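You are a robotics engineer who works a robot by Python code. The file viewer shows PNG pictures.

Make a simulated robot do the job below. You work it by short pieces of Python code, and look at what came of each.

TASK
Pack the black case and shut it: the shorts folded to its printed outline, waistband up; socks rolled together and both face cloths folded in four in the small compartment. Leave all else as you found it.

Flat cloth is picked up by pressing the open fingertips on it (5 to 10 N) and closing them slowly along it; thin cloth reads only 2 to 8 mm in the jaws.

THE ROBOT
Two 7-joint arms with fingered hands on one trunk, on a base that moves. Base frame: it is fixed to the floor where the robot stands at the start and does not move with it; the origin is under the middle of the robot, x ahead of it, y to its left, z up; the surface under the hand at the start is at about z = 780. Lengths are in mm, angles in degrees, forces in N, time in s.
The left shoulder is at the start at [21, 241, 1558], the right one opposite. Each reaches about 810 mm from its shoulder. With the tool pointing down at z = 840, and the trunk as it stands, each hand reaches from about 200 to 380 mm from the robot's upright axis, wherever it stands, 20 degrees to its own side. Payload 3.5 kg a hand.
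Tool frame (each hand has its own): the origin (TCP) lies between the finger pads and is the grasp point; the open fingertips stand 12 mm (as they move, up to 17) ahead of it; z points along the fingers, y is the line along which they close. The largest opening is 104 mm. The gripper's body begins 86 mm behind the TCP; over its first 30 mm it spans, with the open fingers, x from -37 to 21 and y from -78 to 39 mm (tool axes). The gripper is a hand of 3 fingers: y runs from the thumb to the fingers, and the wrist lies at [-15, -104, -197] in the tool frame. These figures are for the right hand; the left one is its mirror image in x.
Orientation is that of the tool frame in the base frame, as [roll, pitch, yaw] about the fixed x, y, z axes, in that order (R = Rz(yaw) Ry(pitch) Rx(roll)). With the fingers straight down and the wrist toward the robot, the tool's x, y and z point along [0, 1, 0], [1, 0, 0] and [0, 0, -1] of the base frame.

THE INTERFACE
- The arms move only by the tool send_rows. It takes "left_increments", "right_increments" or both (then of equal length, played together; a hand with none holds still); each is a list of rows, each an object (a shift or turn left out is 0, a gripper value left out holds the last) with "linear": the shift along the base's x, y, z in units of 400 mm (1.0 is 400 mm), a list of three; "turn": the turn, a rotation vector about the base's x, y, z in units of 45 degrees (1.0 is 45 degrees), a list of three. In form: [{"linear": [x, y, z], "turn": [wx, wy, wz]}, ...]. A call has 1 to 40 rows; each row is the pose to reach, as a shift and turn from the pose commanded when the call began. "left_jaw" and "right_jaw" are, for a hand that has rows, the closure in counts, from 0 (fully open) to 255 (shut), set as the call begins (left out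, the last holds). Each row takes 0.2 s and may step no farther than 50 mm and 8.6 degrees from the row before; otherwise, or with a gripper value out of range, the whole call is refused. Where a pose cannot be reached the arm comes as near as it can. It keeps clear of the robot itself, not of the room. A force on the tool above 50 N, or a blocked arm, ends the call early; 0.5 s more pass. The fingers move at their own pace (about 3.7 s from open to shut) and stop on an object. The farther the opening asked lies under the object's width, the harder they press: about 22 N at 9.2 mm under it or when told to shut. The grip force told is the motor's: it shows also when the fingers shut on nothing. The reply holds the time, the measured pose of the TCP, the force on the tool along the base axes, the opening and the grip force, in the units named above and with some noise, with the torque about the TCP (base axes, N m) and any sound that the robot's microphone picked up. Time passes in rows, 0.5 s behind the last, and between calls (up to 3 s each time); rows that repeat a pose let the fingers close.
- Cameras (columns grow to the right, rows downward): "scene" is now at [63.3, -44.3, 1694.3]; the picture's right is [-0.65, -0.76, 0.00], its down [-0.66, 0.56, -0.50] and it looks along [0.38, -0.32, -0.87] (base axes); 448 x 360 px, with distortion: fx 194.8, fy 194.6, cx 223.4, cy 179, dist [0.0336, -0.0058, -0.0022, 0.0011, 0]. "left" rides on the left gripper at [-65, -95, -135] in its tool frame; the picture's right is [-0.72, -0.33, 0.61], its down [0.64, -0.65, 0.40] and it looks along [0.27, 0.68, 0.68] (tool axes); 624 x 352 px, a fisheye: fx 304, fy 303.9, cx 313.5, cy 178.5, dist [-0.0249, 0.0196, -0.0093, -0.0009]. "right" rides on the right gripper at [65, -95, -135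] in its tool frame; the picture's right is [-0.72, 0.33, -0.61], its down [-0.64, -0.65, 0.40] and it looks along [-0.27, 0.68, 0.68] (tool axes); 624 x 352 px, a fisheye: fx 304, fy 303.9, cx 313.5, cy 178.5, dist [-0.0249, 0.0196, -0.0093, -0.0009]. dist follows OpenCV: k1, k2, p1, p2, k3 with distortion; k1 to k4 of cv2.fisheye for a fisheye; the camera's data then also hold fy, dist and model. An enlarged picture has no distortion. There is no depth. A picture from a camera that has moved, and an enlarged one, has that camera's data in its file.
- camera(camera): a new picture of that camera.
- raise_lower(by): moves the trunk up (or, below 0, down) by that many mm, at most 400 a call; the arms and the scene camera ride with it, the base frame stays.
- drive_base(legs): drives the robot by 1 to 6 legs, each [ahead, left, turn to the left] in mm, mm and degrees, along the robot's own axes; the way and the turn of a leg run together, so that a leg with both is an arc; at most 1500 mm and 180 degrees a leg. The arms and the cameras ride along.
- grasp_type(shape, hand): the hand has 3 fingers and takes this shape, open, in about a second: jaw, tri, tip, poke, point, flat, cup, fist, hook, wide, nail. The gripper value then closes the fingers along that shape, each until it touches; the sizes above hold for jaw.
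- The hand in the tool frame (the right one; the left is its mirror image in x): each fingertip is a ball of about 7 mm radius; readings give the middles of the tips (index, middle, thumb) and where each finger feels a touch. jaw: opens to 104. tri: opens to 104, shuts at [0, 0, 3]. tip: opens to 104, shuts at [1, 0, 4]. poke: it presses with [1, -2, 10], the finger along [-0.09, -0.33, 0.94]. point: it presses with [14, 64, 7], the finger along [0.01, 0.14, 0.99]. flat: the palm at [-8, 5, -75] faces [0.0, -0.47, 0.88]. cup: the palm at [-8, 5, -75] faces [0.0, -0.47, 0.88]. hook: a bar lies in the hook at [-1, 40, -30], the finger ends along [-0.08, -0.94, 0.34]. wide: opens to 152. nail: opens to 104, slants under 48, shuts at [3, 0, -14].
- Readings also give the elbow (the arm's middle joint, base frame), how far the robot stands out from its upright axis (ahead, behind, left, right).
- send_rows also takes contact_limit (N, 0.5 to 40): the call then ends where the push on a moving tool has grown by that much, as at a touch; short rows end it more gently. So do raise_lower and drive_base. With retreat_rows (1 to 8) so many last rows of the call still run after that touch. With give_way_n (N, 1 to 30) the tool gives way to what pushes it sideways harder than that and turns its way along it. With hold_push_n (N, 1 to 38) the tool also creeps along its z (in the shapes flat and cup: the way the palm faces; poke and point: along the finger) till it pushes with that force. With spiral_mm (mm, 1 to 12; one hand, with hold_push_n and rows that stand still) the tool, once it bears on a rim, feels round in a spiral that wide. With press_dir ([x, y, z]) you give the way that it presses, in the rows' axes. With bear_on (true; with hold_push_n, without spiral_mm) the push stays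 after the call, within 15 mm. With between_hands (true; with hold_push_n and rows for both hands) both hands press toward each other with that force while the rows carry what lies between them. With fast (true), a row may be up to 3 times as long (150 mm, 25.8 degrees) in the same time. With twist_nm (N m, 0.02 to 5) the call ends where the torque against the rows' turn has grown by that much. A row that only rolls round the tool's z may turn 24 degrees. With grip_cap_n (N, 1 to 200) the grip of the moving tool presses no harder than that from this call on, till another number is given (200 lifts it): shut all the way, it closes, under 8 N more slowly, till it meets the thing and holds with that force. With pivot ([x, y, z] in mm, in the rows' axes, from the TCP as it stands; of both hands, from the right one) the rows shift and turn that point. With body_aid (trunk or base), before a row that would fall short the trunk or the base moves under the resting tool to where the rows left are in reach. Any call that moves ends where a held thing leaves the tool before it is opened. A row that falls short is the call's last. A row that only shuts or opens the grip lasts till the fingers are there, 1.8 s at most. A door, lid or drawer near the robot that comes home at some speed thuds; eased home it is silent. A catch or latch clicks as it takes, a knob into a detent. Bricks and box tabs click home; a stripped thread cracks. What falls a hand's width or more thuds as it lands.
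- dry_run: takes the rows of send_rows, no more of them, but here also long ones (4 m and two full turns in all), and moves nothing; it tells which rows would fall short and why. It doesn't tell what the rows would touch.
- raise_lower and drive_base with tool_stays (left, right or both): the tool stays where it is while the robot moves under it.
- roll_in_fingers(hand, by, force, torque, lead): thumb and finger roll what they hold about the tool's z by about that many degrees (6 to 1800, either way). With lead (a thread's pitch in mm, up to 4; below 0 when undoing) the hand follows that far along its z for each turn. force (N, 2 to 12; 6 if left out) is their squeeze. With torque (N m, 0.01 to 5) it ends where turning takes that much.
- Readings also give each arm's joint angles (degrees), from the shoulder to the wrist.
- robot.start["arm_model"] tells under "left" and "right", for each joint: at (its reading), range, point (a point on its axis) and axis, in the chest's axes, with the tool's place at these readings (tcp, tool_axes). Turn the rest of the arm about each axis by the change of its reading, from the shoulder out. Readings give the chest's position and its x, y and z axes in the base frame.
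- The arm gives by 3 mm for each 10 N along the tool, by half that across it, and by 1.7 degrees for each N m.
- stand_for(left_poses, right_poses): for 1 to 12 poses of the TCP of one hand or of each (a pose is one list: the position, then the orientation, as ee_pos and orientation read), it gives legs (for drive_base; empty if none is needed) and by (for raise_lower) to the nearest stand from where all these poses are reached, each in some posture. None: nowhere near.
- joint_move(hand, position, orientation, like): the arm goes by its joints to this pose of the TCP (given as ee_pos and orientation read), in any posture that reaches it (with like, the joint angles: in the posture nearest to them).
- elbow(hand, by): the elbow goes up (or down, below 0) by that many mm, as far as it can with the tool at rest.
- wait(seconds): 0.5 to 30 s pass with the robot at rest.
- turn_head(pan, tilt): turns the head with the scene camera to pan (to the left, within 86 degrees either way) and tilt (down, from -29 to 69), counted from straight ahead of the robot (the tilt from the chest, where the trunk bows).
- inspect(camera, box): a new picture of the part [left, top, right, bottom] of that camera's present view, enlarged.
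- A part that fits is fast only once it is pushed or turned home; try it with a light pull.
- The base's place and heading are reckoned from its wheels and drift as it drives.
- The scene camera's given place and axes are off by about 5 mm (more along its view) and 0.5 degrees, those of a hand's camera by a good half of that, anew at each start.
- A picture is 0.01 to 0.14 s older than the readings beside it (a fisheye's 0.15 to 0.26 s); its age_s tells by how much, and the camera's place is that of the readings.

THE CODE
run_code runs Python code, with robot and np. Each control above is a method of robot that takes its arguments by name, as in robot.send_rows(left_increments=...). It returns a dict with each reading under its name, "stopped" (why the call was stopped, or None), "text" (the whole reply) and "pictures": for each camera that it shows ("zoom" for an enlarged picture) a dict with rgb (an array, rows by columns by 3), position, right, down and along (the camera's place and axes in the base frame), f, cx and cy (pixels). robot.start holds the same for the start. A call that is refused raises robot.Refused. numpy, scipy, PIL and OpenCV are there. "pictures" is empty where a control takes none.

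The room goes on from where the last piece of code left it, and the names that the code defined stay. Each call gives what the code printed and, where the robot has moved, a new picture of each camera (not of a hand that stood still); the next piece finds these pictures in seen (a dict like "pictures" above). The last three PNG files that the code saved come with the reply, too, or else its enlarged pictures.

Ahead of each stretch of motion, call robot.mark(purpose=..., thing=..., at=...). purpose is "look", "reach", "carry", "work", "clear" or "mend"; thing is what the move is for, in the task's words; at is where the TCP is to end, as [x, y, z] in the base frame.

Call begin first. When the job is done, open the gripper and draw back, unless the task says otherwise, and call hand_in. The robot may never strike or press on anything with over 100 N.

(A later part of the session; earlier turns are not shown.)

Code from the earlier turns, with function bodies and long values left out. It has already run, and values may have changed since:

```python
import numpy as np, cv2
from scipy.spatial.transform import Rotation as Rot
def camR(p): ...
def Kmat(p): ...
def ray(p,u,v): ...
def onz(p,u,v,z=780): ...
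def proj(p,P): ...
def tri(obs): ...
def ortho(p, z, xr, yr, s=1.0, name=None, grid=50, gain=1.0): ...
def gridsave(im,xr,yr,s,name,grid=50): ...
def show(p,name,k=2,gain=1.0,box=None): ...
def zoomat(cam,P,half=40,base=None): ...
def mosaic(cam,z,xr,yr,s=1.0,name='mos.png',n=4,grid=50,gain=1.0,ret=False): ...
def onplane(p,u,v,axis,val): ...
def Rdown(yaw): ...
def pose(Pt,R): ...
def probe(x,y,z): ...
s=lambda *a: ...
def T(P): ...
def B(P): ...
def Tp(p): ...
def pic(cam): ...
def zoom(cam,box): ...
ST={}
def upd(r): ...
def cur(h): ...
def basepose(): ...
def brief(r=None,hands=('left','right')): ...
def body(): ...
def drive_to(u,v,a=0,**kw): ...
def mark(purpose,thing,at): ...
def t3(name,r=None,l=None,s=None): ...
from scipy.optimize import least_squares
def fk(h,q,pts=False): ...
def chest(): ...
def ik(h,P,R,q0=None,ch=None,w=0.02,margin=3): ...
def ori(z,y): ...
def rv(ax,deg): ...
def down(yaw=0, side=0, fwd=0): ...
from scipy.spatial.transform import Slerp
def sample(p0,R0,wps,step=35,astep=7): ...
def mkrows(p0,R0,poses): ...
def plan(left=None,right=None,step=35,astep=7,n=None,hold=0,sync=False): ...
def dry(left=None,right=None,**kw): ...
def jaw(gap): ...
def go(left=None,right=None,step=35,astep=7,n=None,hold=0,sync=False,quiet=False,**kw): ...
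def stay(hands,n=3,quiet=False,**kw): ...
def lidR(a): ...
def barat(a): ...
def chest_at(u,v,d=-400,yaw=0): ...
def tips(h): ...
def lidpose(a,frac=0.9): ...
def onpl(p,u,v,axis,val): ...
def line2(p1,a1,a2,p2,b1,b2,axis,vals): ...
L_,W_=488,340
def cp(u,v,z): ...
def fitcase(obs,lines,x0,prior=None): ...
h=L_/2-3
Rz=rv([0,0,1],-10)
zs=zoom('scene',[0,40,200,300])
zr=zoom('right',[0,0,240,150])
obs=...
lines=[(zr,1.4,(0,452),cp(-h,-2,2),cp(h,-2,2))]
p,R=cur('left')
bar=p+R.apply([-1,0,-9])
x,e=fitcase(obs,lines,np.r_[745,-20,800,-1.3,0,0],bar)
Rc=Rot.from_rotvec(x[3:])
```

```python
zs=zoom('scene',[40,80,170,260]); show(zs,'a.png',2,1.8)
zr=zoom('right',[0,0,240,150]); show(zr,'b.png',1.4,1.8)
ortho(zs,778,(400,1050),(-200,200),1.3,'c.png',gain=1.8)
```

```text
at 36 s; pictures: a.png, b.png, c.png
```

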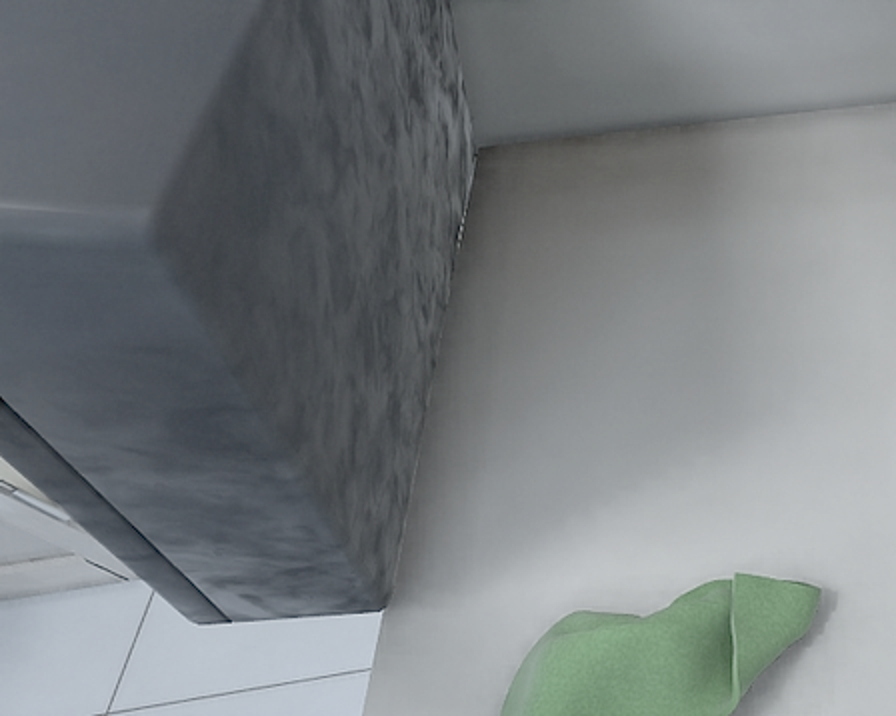

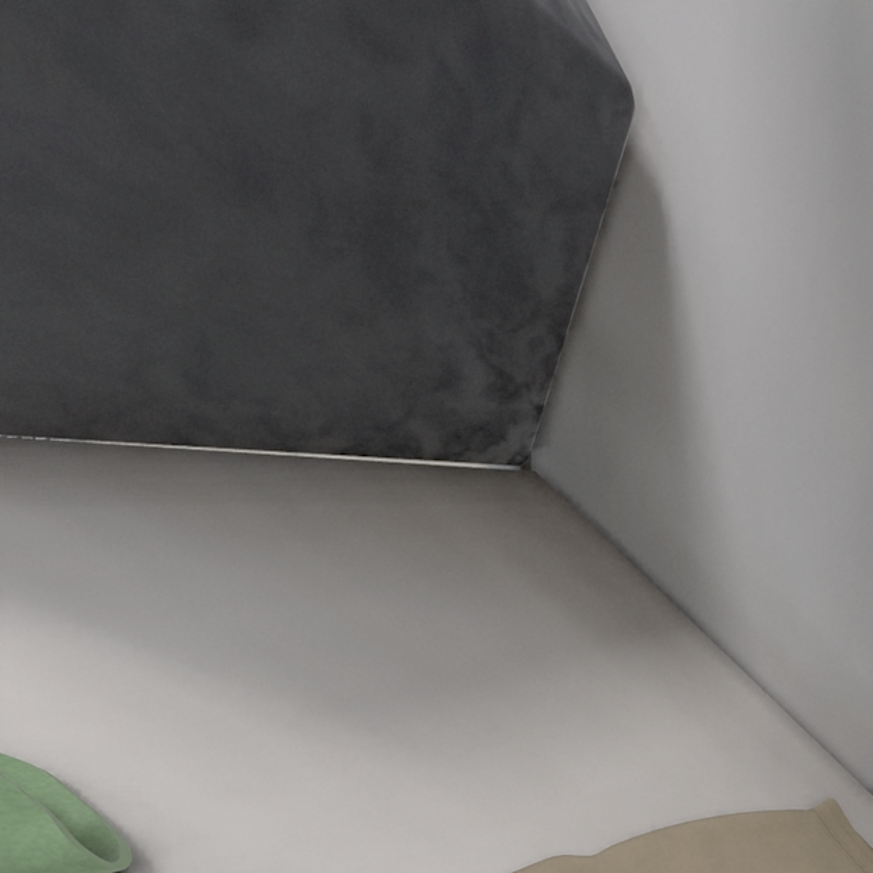

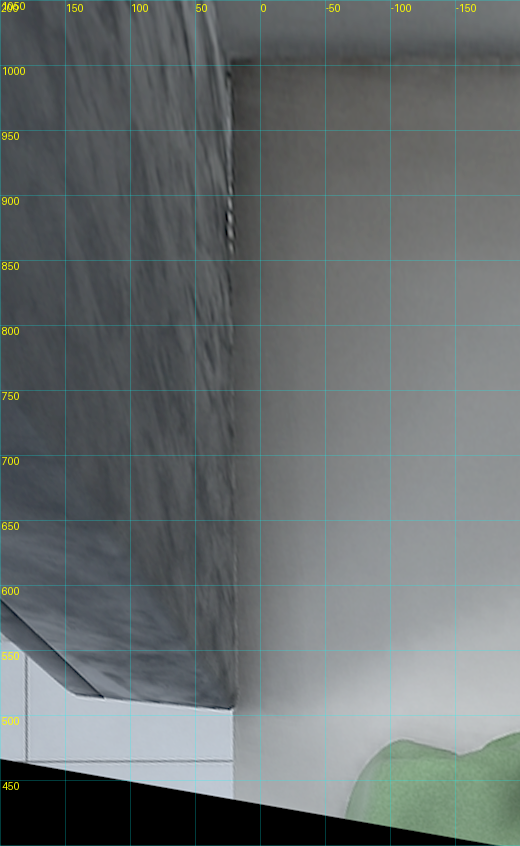

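```python
p,R=cur('left')
r=go([(p+[0,-4,5],R),(p+[0,-20,4],R)],step=2,hold=2)
for i in range(3):
    zs=zoom('scene',[40,80,170,260])
    print(ST['clock'])
show(zs,'a.png',2,1.8); ortho(zs,778,(400,1050),(-200,200),1.3,'c.png',gain=1.8)
p,R=cur('left')
r=go([(p+[0,-2,-14],R)],step=3,contact_limit=5)
zs=zoom('scene',[40,80,170,260]);ortho(zs,778,(400,1050),(-200,200),1.3,'b.png',gain=1.8)
```

```text
> left_touch: [[-6.6, 3.1, -15.0], [10.9, -1.8, -1.2], [0.5, -6.4, -5.9]]
left [ 753.3  -24.4 1168.9] z [ 53 -74 -41] y [ -8 -53  84] F [ -1.4   1.1 -15.7] gap 0.0 g 20.0 q [ 72  35 -14  57 125 -74 -85] elb [ 415.8  124.7 1064. ]
38.7
38.7
38.7
STOPPED: stopped in row 4 (left hand): the force on the tool changed by as much as was asked; the commanded pose now lies on the row's line, as far along as the tool got
  > left_touch: [[-7.0, 3.5, -14.8], [11.1, -1.2, 0.6], [0.7, -4.8, -5.1]]
left [ 753.2  -24.9 1165.7] z [ 53 -74 -42] y [ -8 -53  84] F [ -0.4   1.4 -11.9] gap 0.0 g 19.8 q [ 71  35 -14  57 125 -74 -85] elb [ 415.8  124.7 1062. ]
at 40 s; pictures: scene, left, a.png, c.png, b.png
```

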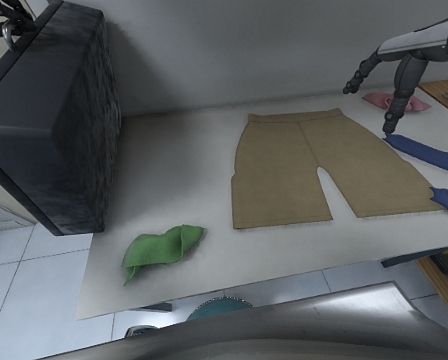

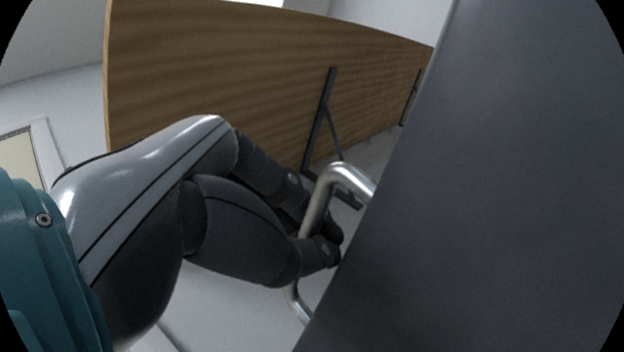

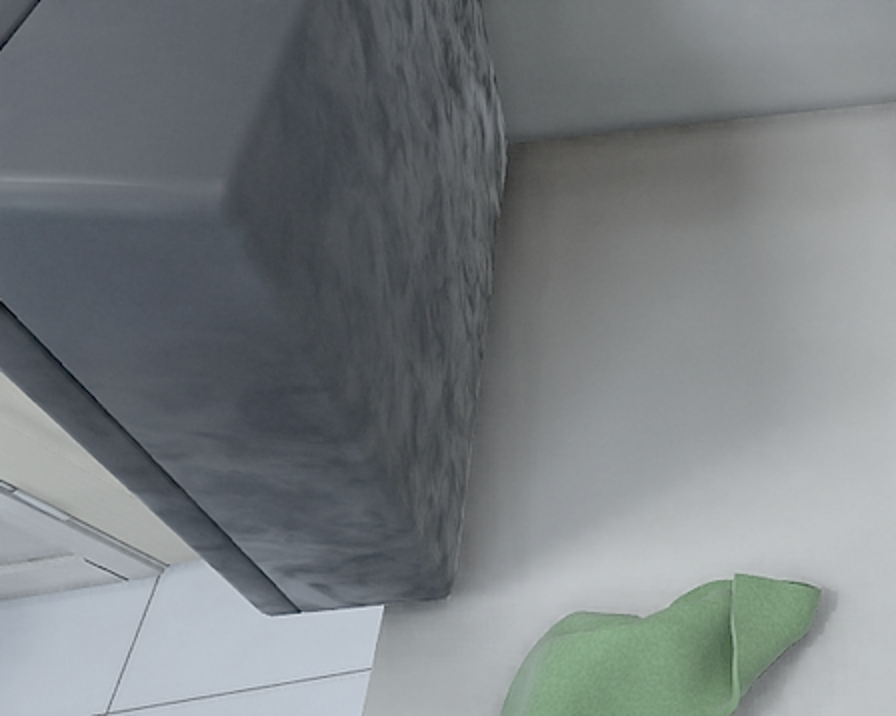

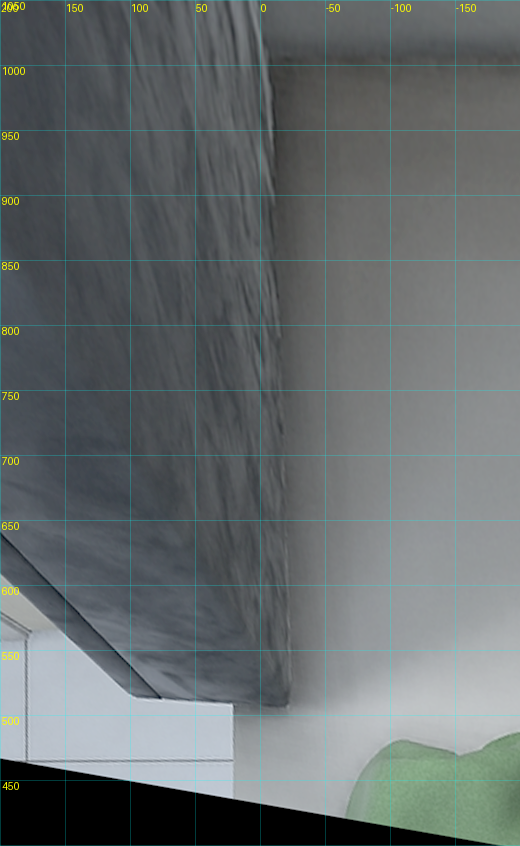

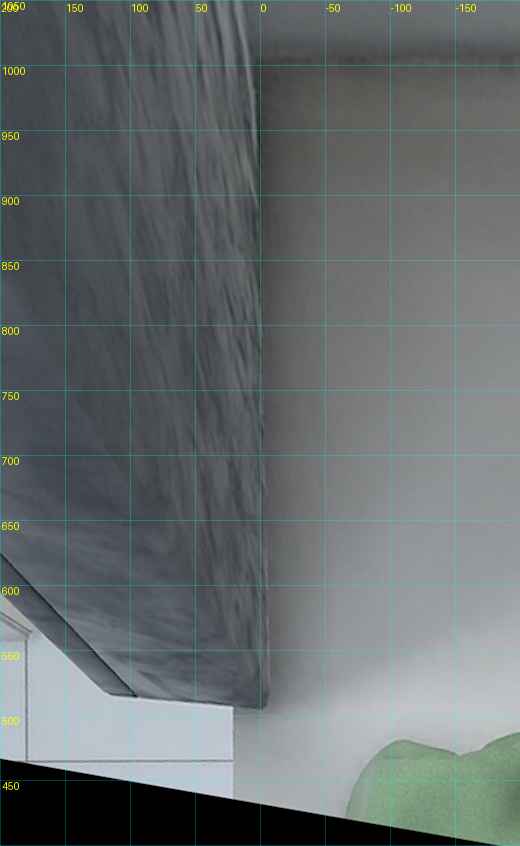

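```python
p,R=cur('left'); E=np.array([750,-3,778.])
bar=p+R.apply([-1,0,-9]); rad=np.hypot(*(bar-E)[1:]); a0=np.degrees(np.arctan2((bar-E)[2],-(bar-E)[1])); print(rad,a0)
def casepose(a):
    f=(a0-a)/(a0-14.2); rr=rad+(384-rad)*min(1,f*4)
    b=np.array([bar[0],E[1]-rr*np.cos(np.radians(a)),E[2]+rr*np.sin(np.radians(a))])
    Rn=lidR(a-a0)*R
    return (b-Rn.apply([-1,0,-9]),Rn)
W=[casepose(a) for a in np.linspace(a0-3,18,24)]
print(W[-1][0],np.round(W[-1][1].as_matrix()*100))
if dry(W,step=16):
    r=go(W,step=16)
    m=mosaic('scene',778,(350,1100),(-600,100),1.1,'mos.png',gain=1.5,grid=50,n=3)
```

```text
391.4180796639214 87.70871599398615
[ 753.2 -367.2  889.6] [[ 85.  -8.  53.]
 [-18. -97.  13.]
 [ 50. -21. -84.]]
dry 30 rows: every row is in reach
  > left_touch: [[-6.1, 6.8, -16.7], [10.2, 1.4, -0.9], -]
left [ 751.4 -367.2  889.4] z [ 53  13 -84] y [ -9 -97 -21] F [-0.9  1.3 -7.6] gap 0.0 g 19.9 q [ 85  -5 -76  47  71 -54 -59] elb [ 470.6  -97.7 1091. ]
at 47 s; pictures: scene, left, mos.png
```

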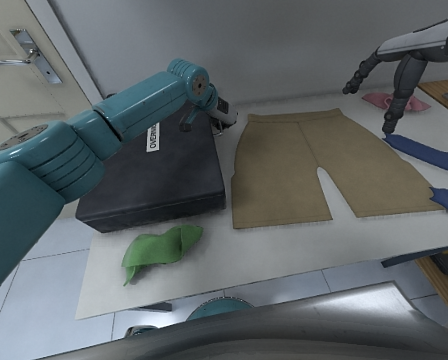

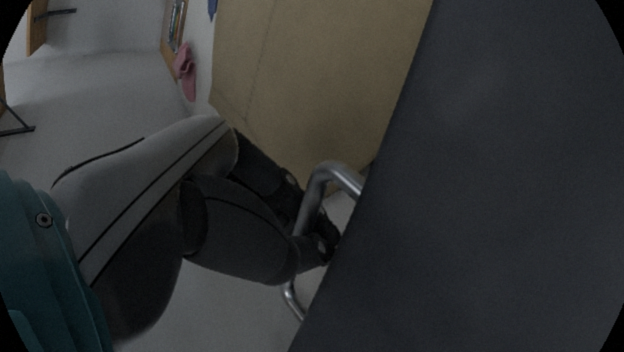

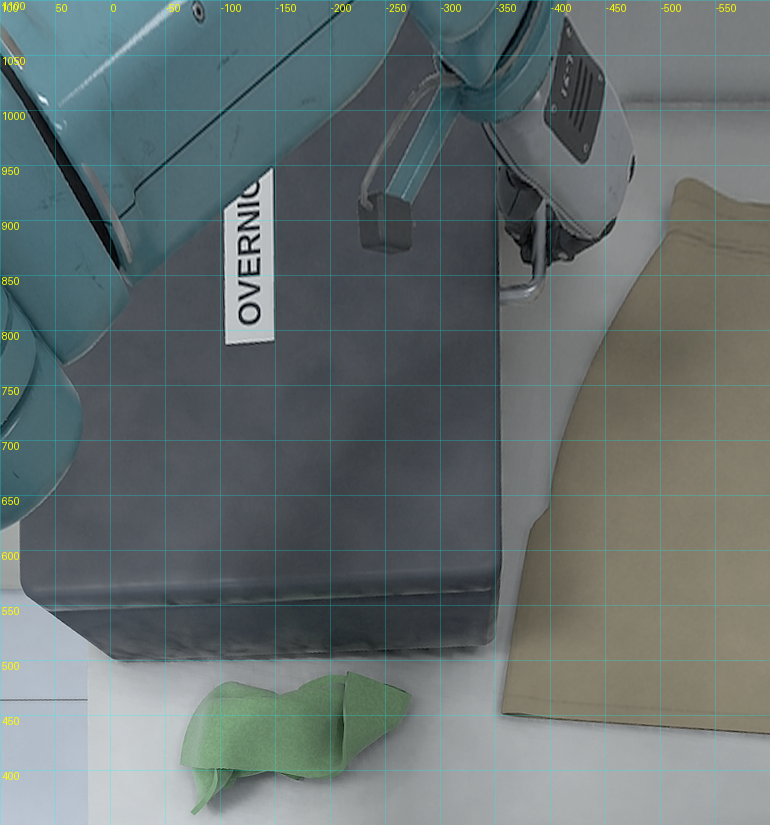

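```python
mark('reach','body of the black case',[750,-356,812])
RB=ori([0,np.cos(np.radians(18)),-np.sin(np.radians(18))],[1,0,0])
print(np.round(RB.as_matrix()*100))
pr,Rr=cur('right')
Rw=[([620,-590,960],Slerp([0,1],Rot.concatenate([Rr,RB]))(0.55)),([735,-470,850],RB),([748,-385,815],RB)]
q=None
for P,R_ in Rw:
    q,e,ea,pts=ik('right',P,R_,q); print(np.round(q),e,ea,pts[3],pts[5])
Lw=[casepose(16),casepose(14.0)]
print(Lw[-1][0])
dry(Lw,Rw,step=25)
```

```text
[[  0. 100.   0.]
 [ 31.   0.  95.]
 [ 95.   0. -31.]]
[ 29.  38.  12. 106.  70. -85.  24.] 0.004708175894504719 0.0009575850902236645 [ 284.5 -713.4  945.4] [ 515.8 -727.5 1102.5]
[ 42.  12.  10.  57.  78. -67.  -4.] 0.014861968055647427 0.002017329789079302 [ 361.8 -588.3  922.6] [ 630.5 -662.3  896.7]
[ 43.   3.   7.  49.  76. -59. -10.] 0.002926243502807671 0.0002449443412925176 [ 372.7 -542.   922.8] [ 643.6 -577.3  861.6]
[ 753.2 -374.1  863.9]
dry 18 rows: every row is in reach
at 47 s; pictures: scene
```

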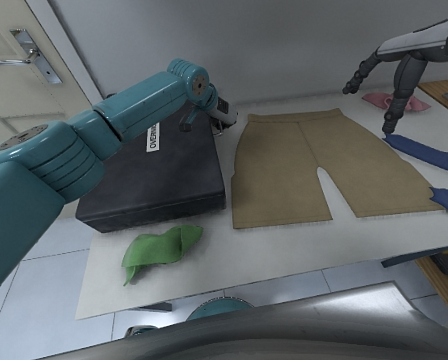

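```python
Lw=[(casepose(16)[0]+[-1,1,0],casepose(16)[1]),(casepose(14.0)[0]+[-1,3,0],casepose(14.0)[1])]
r=go(Lw,Rw,step=25,right_jaw=jaw(70)); print(tips('right'))
zs=zoomat('scene',[740,-380,840],40); show(zs,'a.png',2,1.6)
zr=zoomat('right',[745,-350,830],110); show(zr,'b.png',1.4,1.8)
```

```text
> left_touch: [[-6.0, 7.2, -17.1], -, -]
left [ 752.1 -371.7  865.4] z [ 53  19 -83] y [ -9 -96 -27] F [-0.7 -0.4 -3.7] gap 0.0 g 19.6 q [ 87 -10 -85  39  76 -50 -60] elb [ 466.7 -121.1 1096. ]
right [ 747.4 -385.1  815. ] z [  0  95 -31] y [100   0   0] F [ 1.7 -2.5  2.7] gap 70.1 g 0.0 q [ 43   7  -3  50  85 -54  -9] elb [ 369. -560.  923.]
[[ 789.8 -379.8  819. ]
 [ 790.1 -385.3  803.4]
 [ 703.6 -382.1  813.9]]
at 51 s; pictures: scene, right, left, a.png, b.png
```

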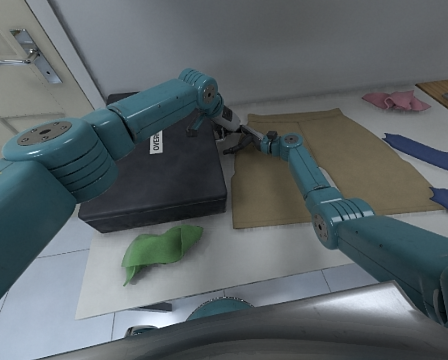

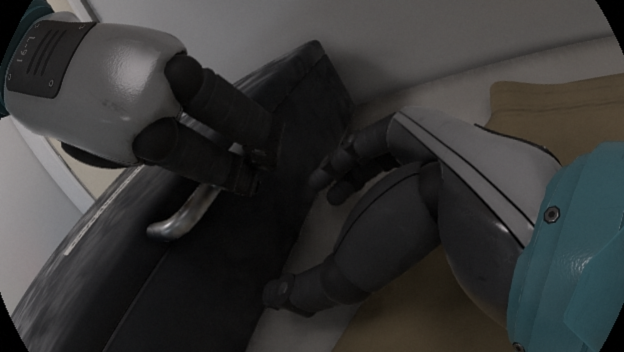

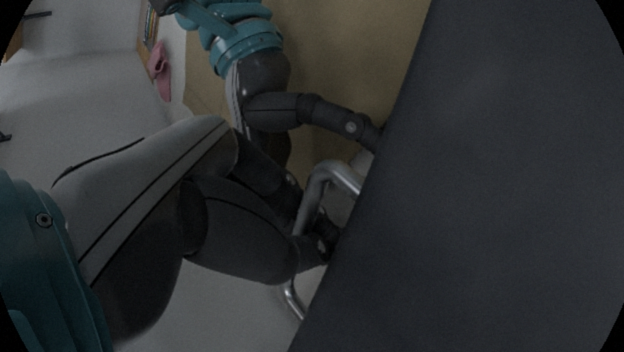

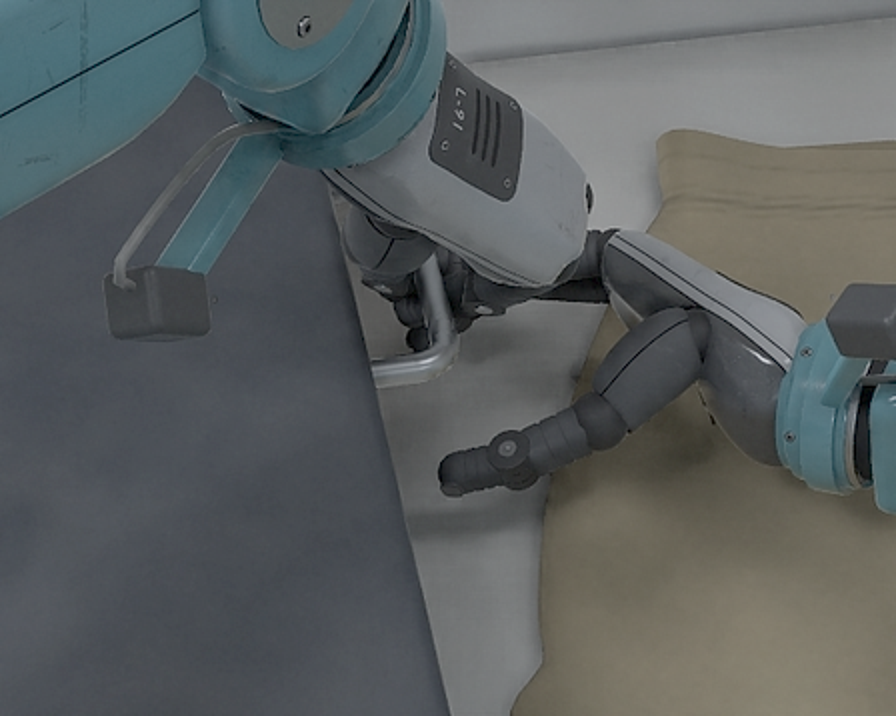

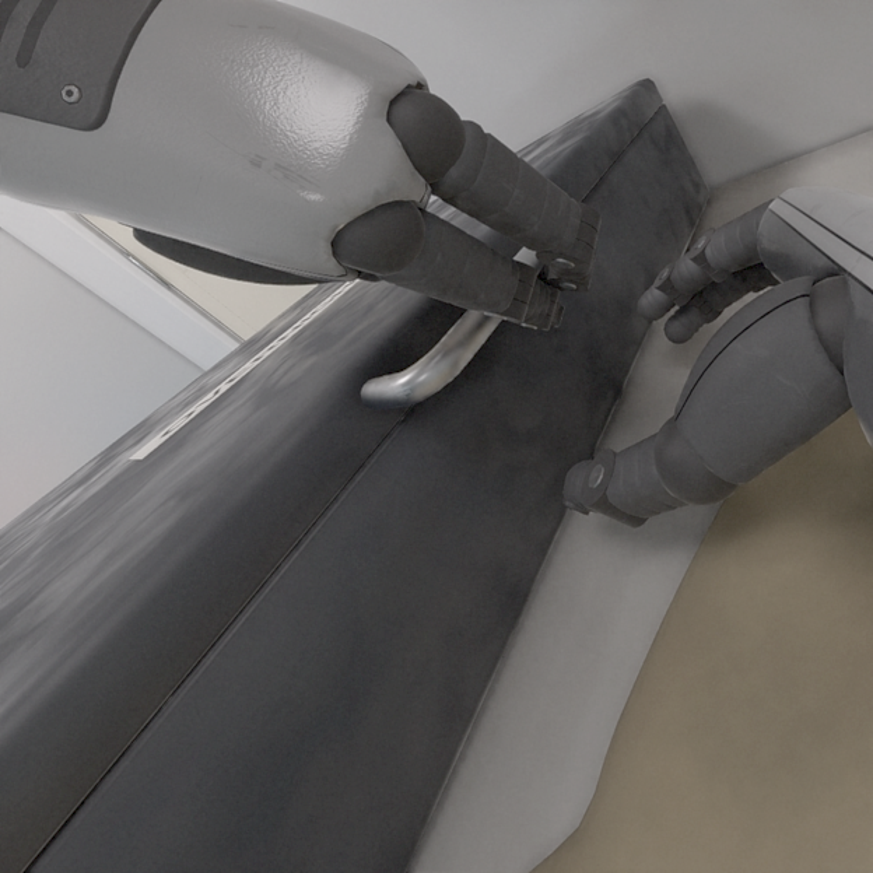

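```python
mark('work','body of the black case',[747,-352,815])
p,R=cur('right')
r=go(None,[(p+[0,48,0],R)],step=3,contact_limit=16); brief(None,['left']); print(tips('right'))
```

```text
STOPPED: stopped in row 16 (right hand): the force on the tool changed by as much as was asked; the commanded pose now lies on the row's line, as far along as the tool got
  > left_touch: [[-7.2, 5.7, -17.6], -, [2.3, -2.0, -3.2]]
  > right_touch: [[11.4, 44.4, 12.3], -, -]
right [ 748.5 -352.8  816.3] z [  1  95 -31] y [100  -1   0] F [ 2.4 -4.4  2.8] gap 72.8 g 0.0 q [ 42   4  -4  52  82 -50  -6] elb [ 367.5 -543.8  919. ]
left [ 755.  -362.2  865. ] z [ 53  21 -82] y [ -7 -95 -29] F [-0.6  3.2 -3.3] gap 0.0 g 20.1 q [ 87  -9 -85  40  76 -51 -59] elb [ 467.7 -116.8 1096. ]
[[ 789.3 -346.8  821.1]
 [ 791.2 -353.2  804.6]
 [ 705.1 -348.5  814.3]]
at 54 s; pictures: scene, right, left
```

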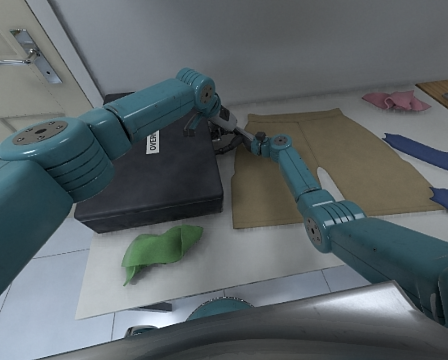

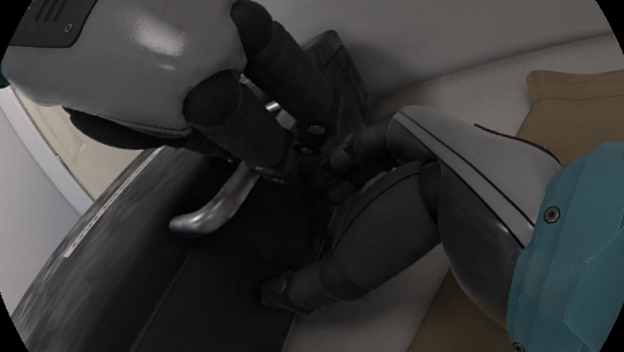

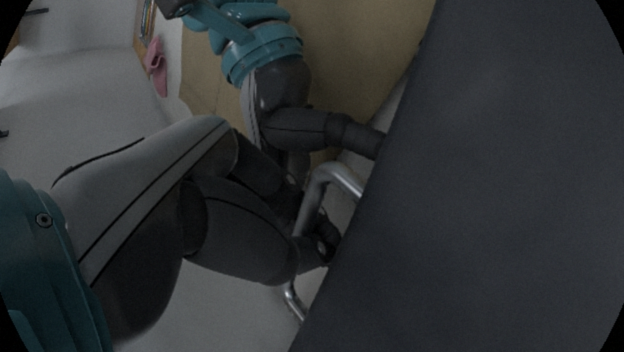

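```python
def rel(left=None,right=None,n=4,hold=0,quiet=False,**kw):
    rows={}
    for h,d in (('left',left),('right',right)):
        if d is not None:
            d=B(np.array(d,float))/400
            rows[h+'_increments']=[{'linear':[float(a) for a in d*min(1,(i+1)/n)]} for i in range(n+hold)]
    r=upd(robot.send_rows(**rows,**kw))
    if not quiet or r.get('stopped'): brief(r,[k.split('_')[0] for k in rows])
    return r
r=rel([0,-7,0],[0,3,0],n=4,hold=2)
```

```text
> left_touch: [[-5.2, 4.5, -17.7], -, [1.6, -3.2, -4.4]]
  > right_touch: [[9.7, 46.1, 11.4], -, [4.1, -47.7, 12.0]]
left [ 756.2 -366.2  864.6] z [ 53  21 -82] y [ -7 -95 -29] F [-1.1 10.5 -3.3] gap 0.0 g 20.3 q [ 87 -10 -85  37  76 -51 -60] elb [ 465.4 -124.5 1097. ]
right [ 748.1 -354.8  816. ] z [  1  95 -31] y [100  -1   0] F [  1.8 -10.9   3.5] gap 71.3 g 7.2 q [ 42   5  -4  52  82 -51  -6] elb [ 367.7 -544.9  920. ]
at 56 s; pictures: scene, left
```

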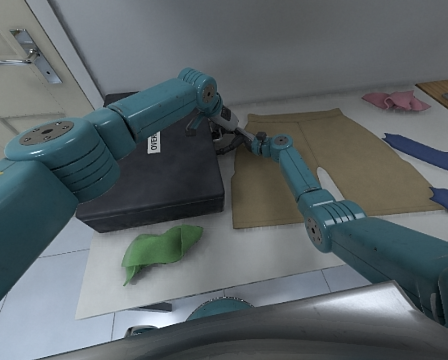

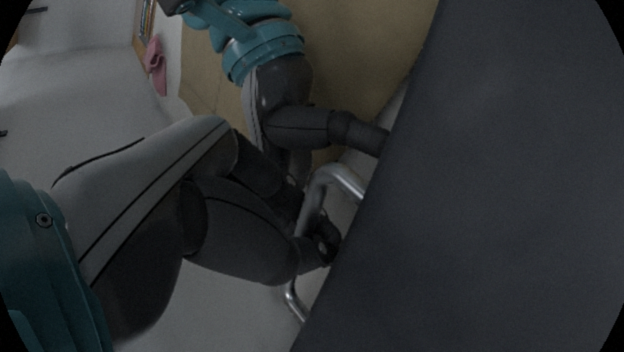

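```python
mark('work','lid of the black case',[756,-366,885])
def relpath(left=None,right=None,quiet=False,**kw):
    rows={}
    for h,ds in (('left',left),('right',right)):
        if ds is not None: rows[h+'_increments']=[{'linear':[float(a) for a in B(np.array(d,float))/400]} for d in ds]
    r=upd(robot.send_rows(**rows,**kw))
    if not quiet or r.get('stopped'): brief(r,[k.split('_')[0] for k in rows])
    return r
Ls=[[0,-1,0],[0,-2,1]]+[[0,-2,z] for z in (4,7,10,13,16,18,18,18)]
Rs=[[0,2,0],[0,4,0]]+[[0,4,0]]*8
r=relpath(Ls,Rs)
zr=zoomat('right',[715,-340,850],90); show(zr,'b.png',1.4,2)
zs=zoomat('scene',[520,-280,830],40); show(zs,'a.png',2,1.8)
```

```text
> left_touch: [[-4.9, 4.1, -14.9], [10.8, -0.2, -0.3], [-0.2, -4.3, -4.2]]
  > right_touch: [[9.5, 45.1, 11.3], -, [3.4, -46.3, 11.3]]
left [ 756.9 -365.1  875.6] z [ 52  21 -82] y [ -7 -95 -29] F [ -2.   14.9 -14.3] gap 0.0 g 20.1 q [ 88 -10 -84  38  76 -53 -60] elb [ 467.1 -123.1 1102. ]
right [ 749.9 -354.4  817.9] z [  1  95 -31] y [100  -1   0] F [  2.9 -17.5   6.8] gap 66.3 g 0.1 q [ 42   4  -4  52  82 -50  -6] elb [ 368.7 -544.7  920. ]
at 58 s; pictures: scene, right, left, b.png, a.png
```

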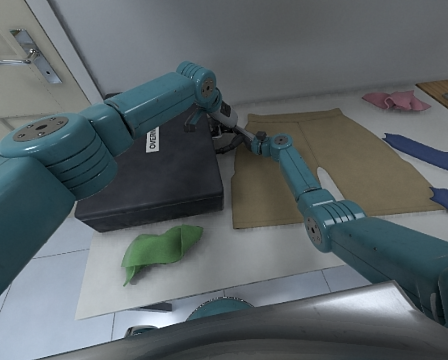

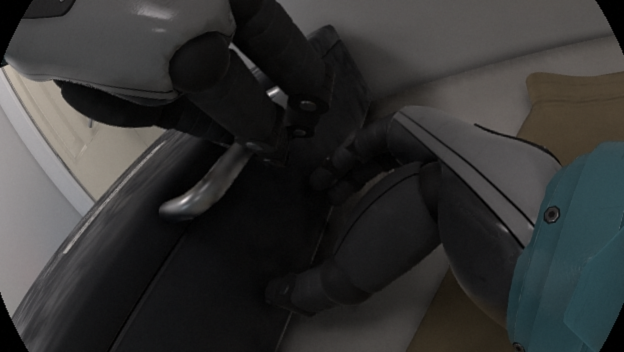

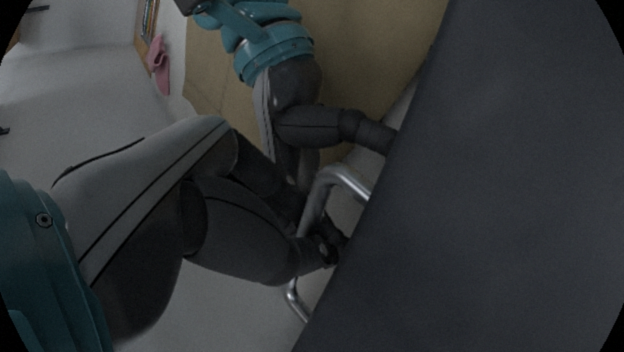

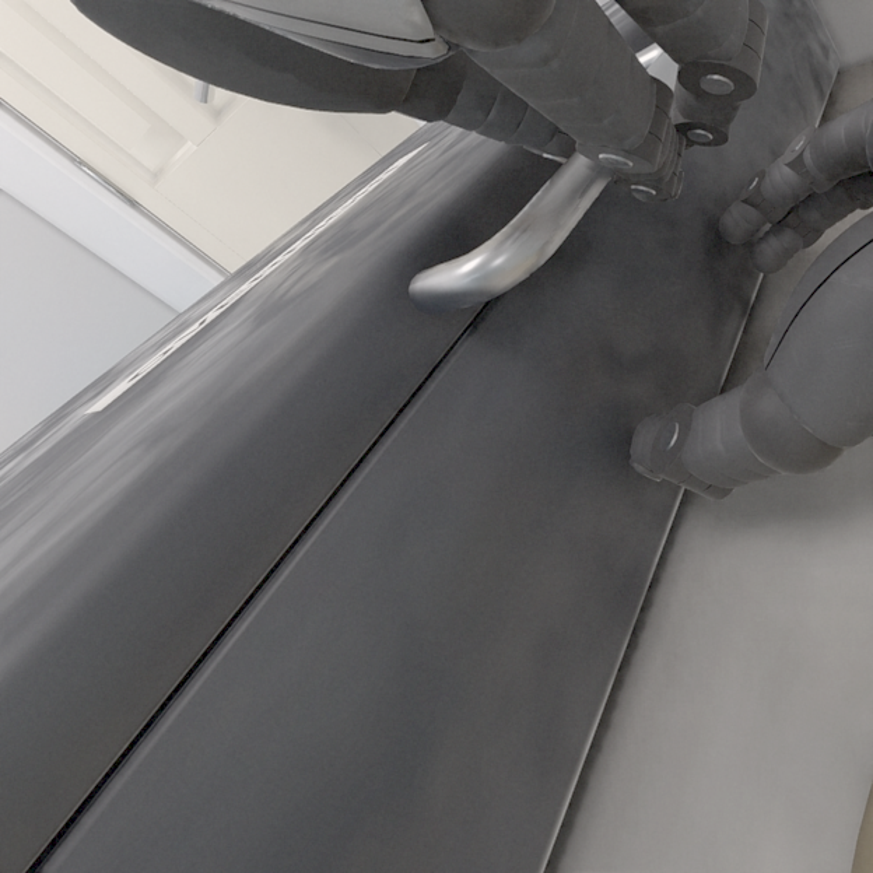

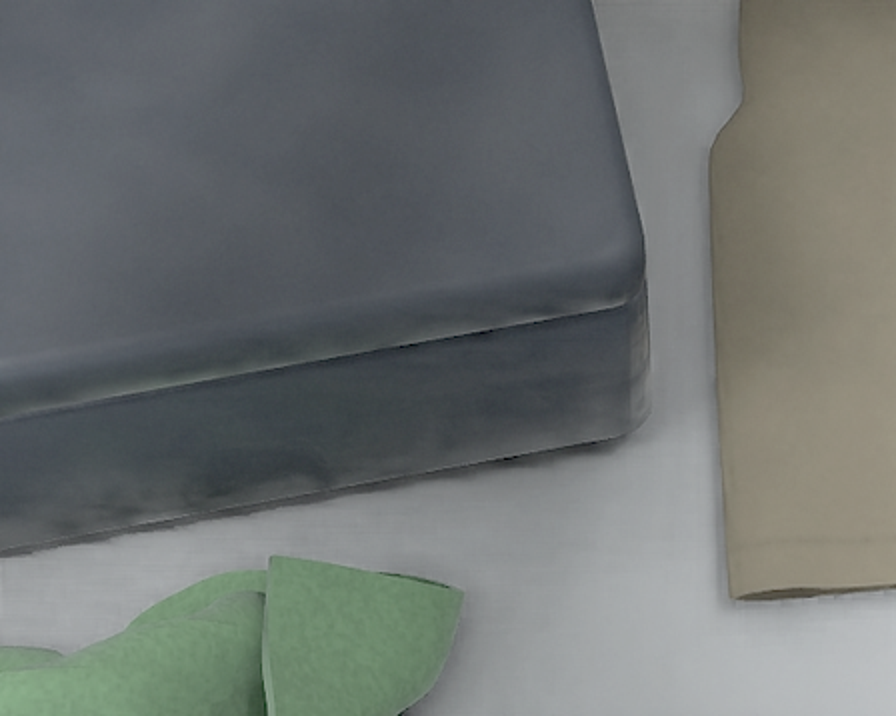

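```python
Ls=[[0,0,z] for z in (2,4,7,10,13,16,16,16)]
Rs=[[0,1.5,-1],[0,3,-2]]+[[0,3,-3]]*6
r=relpath(Ls,Rs)
zr=zoomat('right',[715,-340,850],90); show(zr,'b.png',1.2,2)
```

```text
> left_touch: [[-4.6, 3.7, -14.2], [11.9, 0.0, -0.2], [0.6, -4.5, -4.5]]
  > right_touch: [[9.9, 46.0, 10.7], -, [4.1, -48.4, 11.8]]
left [ 757.6 -361.9  888.8] z [ 52  22 -83] y [ -7 -95 -29] F [ -0.7  18.7 -17.8] gap 0.0 g 20.2 q [ 90  -9 -84  40  76 -54 -59] elb [ 469.9 -117.3 1109. ]
right [ 750.5 -353.3  816. ] z [  1  95 -30] y [100  -1   0] F [  1.8 -21.6  10. ] gap 67.6 g 0.8 q [ 43   4  -4  51  82 -50  -7] elb [ 369.5 -543.5  921. ]
at 60 s; pictures: scene, left, b.png
```

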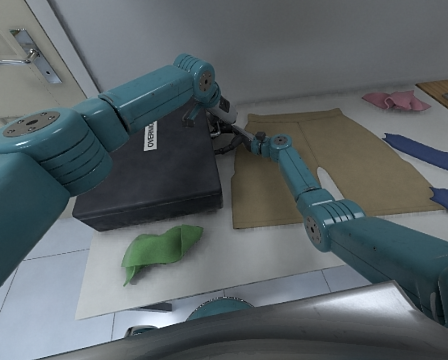

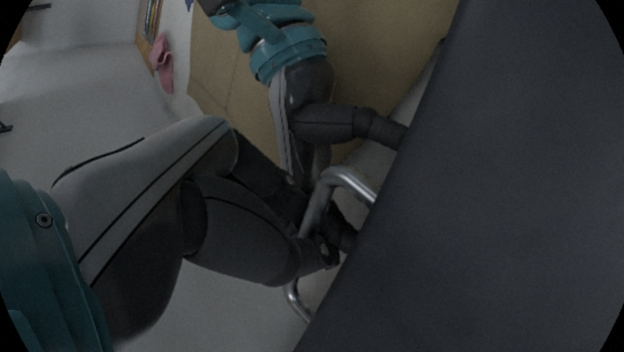

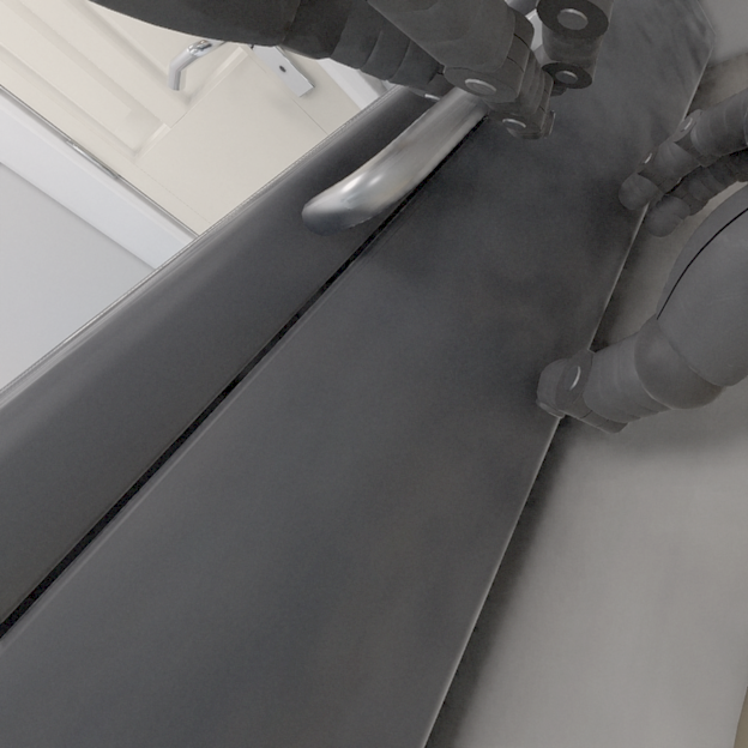

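```python
print(ST['left_fingertips'],ST['right_fingertips'])
Ls=[[0,-1,0],[0,-2,0],[0,-3,1],[0,-3,2],[0,-3,3],[0,-3,4],[0,-3,4],[0,-3,4]]
Rs=[[0,2,0],[0,4,0],[0,5,-1],[0,5,-2],[0,5,-3],[0,5,-4],[0,5,-4],[0,5,-4]]
r=relpath(Ls,Rs); print(ST['left_fingertips'],ST['right_fingertips'])
zr=zoomat('right',[715,-340,850],90); show(zr,'b.png',1.2,2)
```

```text
[[-5.6, 0.6, 4.1], [11.1, 2.9, 3.4], [2.2, -5.8, 2.6]] [[5.6, 43.0, 3.2], [-10.2, 41.3, 3.8], [-0.3, -43.2, 2.3]]
  > left_touch: [[-4.8, 1.0, -14.0], [11.7, -1.8, -1.4], [1.5, -8.3, -5.5]]
  > right_touch: [[7.7, 47.1, 10.7], -, [1.1, -48.6, 10.7]]
left [ 759.  -363.9  899.9] z [ 53  21 -82] y [ -7 -96 -29] F [-1.6 24.1 -4. ] gap 0.0 g 19.7 q [ 90  -9 -83  40  76 -55 -59] elb [ 470.3 -119.3 1114. ]
right [ 749.8 -349.6  809.2] z [  2  95 -31] y [100  -2  -1] F [  2.9 -22.4   4.7] gap 67.3 g 0.8 q [ 43   4  -4  50  82 -50  -8] elb [ 368.8 -540.6  920. ]
[[-4.0, -2.2, 2.0], [10.7, 0.9, 1.5], [0.7, -8.8, 3.9]] [[3.8, 44.1, 3.0], [-10.2, 41.3, 3.8], [-3.7, -43.2, 1.7]]
at 62 s; pictures: scene, right, left, b.png
```

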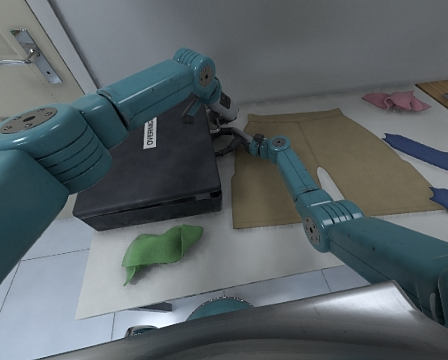

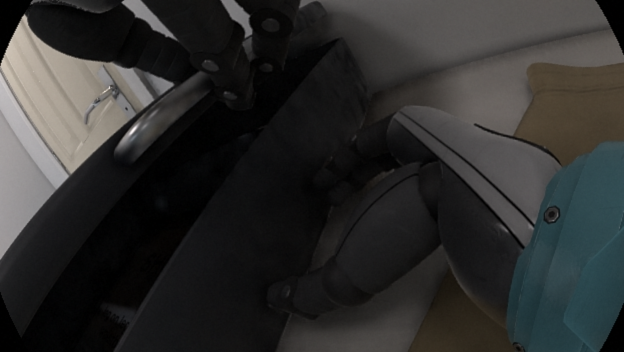

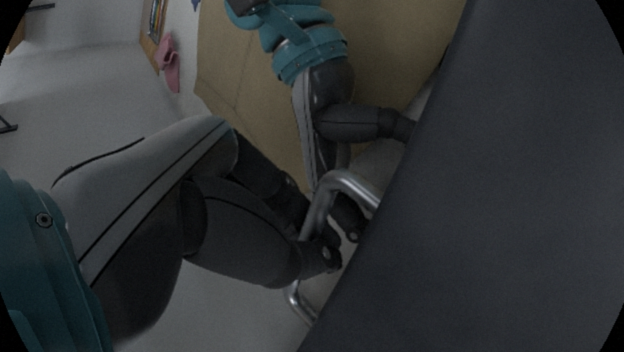

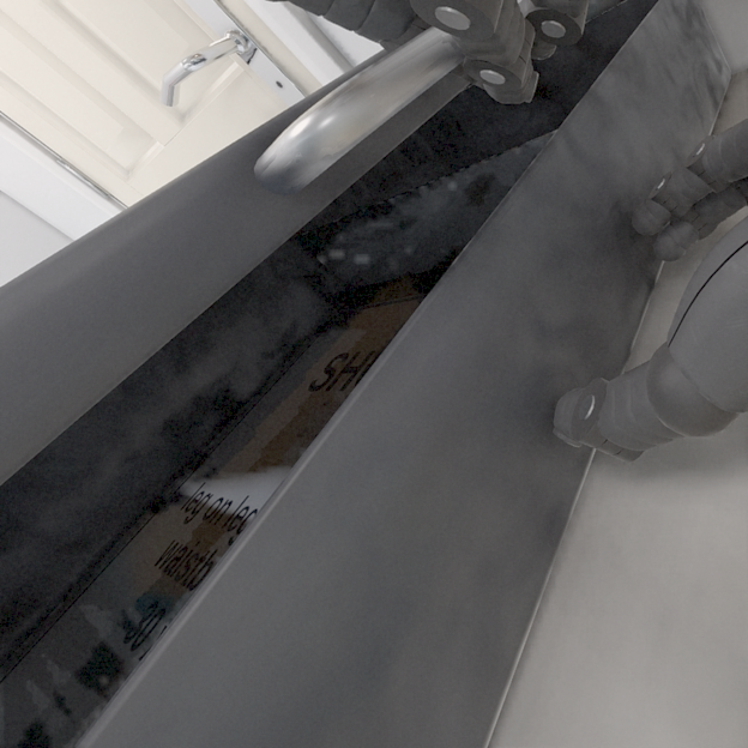

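```python
Ls=[[0,4,1],[0,8,3],[0,11,6],[0,13,10],[0,14,14],[0,15,18],[0,15,18]]
Rs=[[0,-4,0],[0,-8,1],[0,-12,2],[0,-20,4],[0,-32,8],[0,-45,14],[0,-45,14]]
r=relpath(Ls,Rs)
HINGE=np.array([755,6,856.])
P0,R0L=cur('left'); d=P0-HINGE; a0=np.degrees(np.arctan2(d[2],-d[1])); print(np.hypot(d[1],d[2]),a0)
def lidpose(a,frac=0.85): return (HINGE+lidR(a-a0).apply(P0-HINGE), lidR((a-a0)*frac)*R0L)
mark('work','lid of the black case',lidpose(100)[0])
pr,Rr=cur('right')
r=go([lidpose(a) for a in np.linspace(a0+3,35,8)],[(pr+[-30,-70,50],Rr),([620,-560,940],Slerp([0,1],Rot.concatenate([Rr,down(10)]))(0.45))],step=18,give_way_n=6)
```

```text
STOPPED: stopped in row 6 (right hand): the held thing left the tool; the commanded pose is now the measured one
  > left_touch: [[-5.2, 5.5, -17.0], -, -]
left [ 755.7 -360.1  919.2] z [ 53  20 -82] y [ -8 -96 -28] F [ 0.   3.5 -2.6] gap 0.0 g 20.5 q [ 92  -7 -82  45  76 -57 -57] elb [ 474.3 -105.1 1121. ]
right [ 747.1 -372.9  817.8] z [  0  95 -31] y [100   0   0] F [ 1.8 -1.3  2.8] gap 68.5 g 0.0 q [ 43   6  -3  51  84 -53  -8] elb [ 368.7 -553.9  921. ]
371.5458608104536 9.793640996746763
  > left_touch: [[-5.1, 5.8, -18.9], -, -]
left [ 755.6 -300.1 1070.1] z [ 53 -11 -84] y [ -7 -99   8] F [ 0.7 -1.8  0.5] gap 0.0 g 20.0 q [ 95  14 -65  67  87 -60 -55] elb [ 478.9    7.6 1146. ]
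right [ 619.8 -560.4  939.6] z [ -2  64 -77] y [100   8   3] F [ 1.1 -1.9  0.9] gap 68.5 g 0.1 q [ 26  42   4 106  74 -75  22] elb [ 272.9 -725.9  952. ]
at 67 s; pictures: scene, right, left
```

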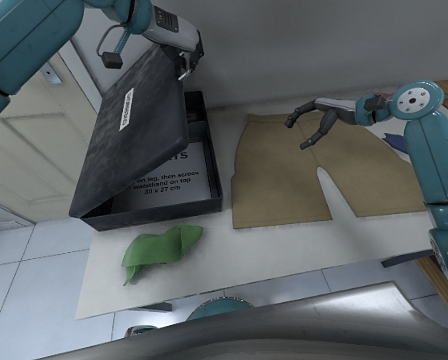

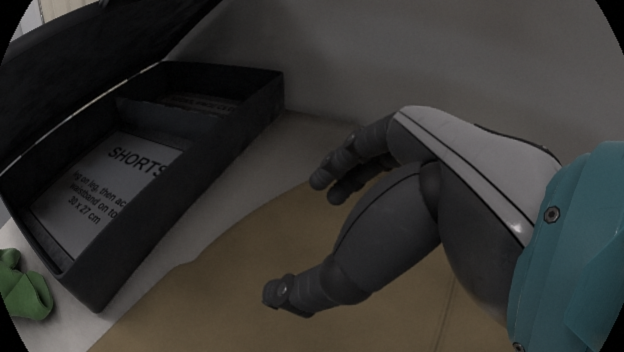

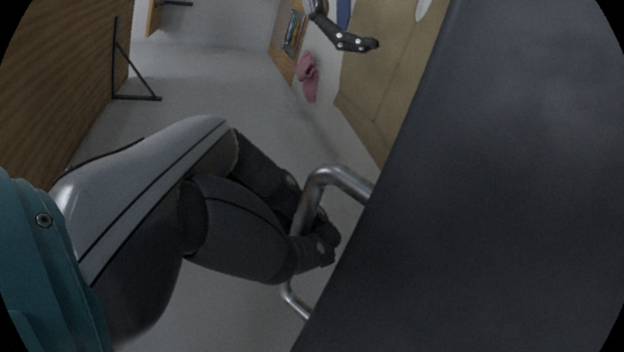

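```python
def lidang():
    d=cur('left')[0]-HINGE; return round(float(np.hypot(d[1],d[2])),1),round(float(np.degrees(np.arctan2(d[2],-d[1]))),1)
W=[lidpose(a) for a in np.linspace(39,90,14)]
if dry(W,step=22):
    r=go(W,step=22,give_way_n=5); print(lidang())
    W=[lidpose(a) for a in np.linspace(93,110,6)]
    dry(W,step=8)
```

```text
dry 17 rows: every row is in reach
  > left_touch: [[-6.1, 10.7, -31.9], -, -]
left [ 755.8    5.2 1226.4] z [ 53 -69 -49] y [ -8 -62  78] F [-1.7 -3.5  3.1] gap 0.0 g 9.1 q [ 89  37 -23  42 124 -82 -85] elb [ 430.   129.9 1138. ]
(370.4, 89.9)
dry 17 rows: left hand would fall short: row 8, 9, 10, 11, 12, 13, 14, 15, 16, 17 (row 8: the arm is stretched; short by 7.0 mm and 1.0 degrees; no clear posture reaches the last pose from here; it does with the base 71.0 mm ahead and 71.0 to the left; it does with the tool turned by [16.0, -1.0, 25.0] degrees about the base axes; with body_aid the robot looks for a place from which the rows are in reach)
at 71 s; pictures: scene, left
```

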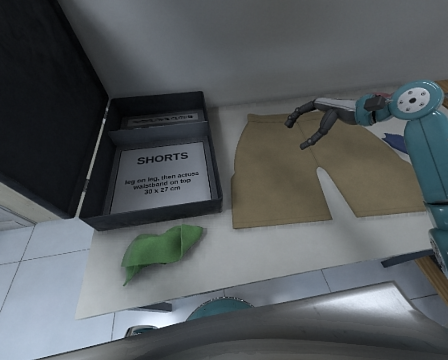

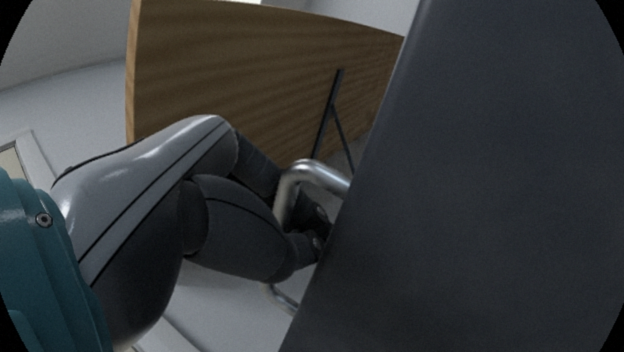

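```python
p,R=cur('left'); P0=p; a0=lidang()[1]
W=[(lidpose(a)[0],rv([0,0,1],(a-90)*0.3)*R) for a in np.linspace(93,112,7)]
if dry(W,step=6):
    r=go(W,step=6,contact_limit=5); print(lidang())
m=mosaic('scene',782,(450,1100),(-450,100),1.5,'mos.png',gain=1.8,grid=50,n=4)
```

```text
dry 24 rows: left hand would fall short: row 13, 14, 15, 16, 17, 18, 19, 20, 21, 22, 23, 24 (row 13: the arm is stretched; short by 5.0 mm and 0.0 degrees; no clear posture reaches the last pose from here; it does with the base 100.0 mm ahead and 0.0 to the left; it does with the tool turned by [16.0, -7.0, 25.0] degrees about the base axes; with body_aid the robot looks for a place from which the rows are in reach)
at 71 s; pictures: scene, mos.png
```

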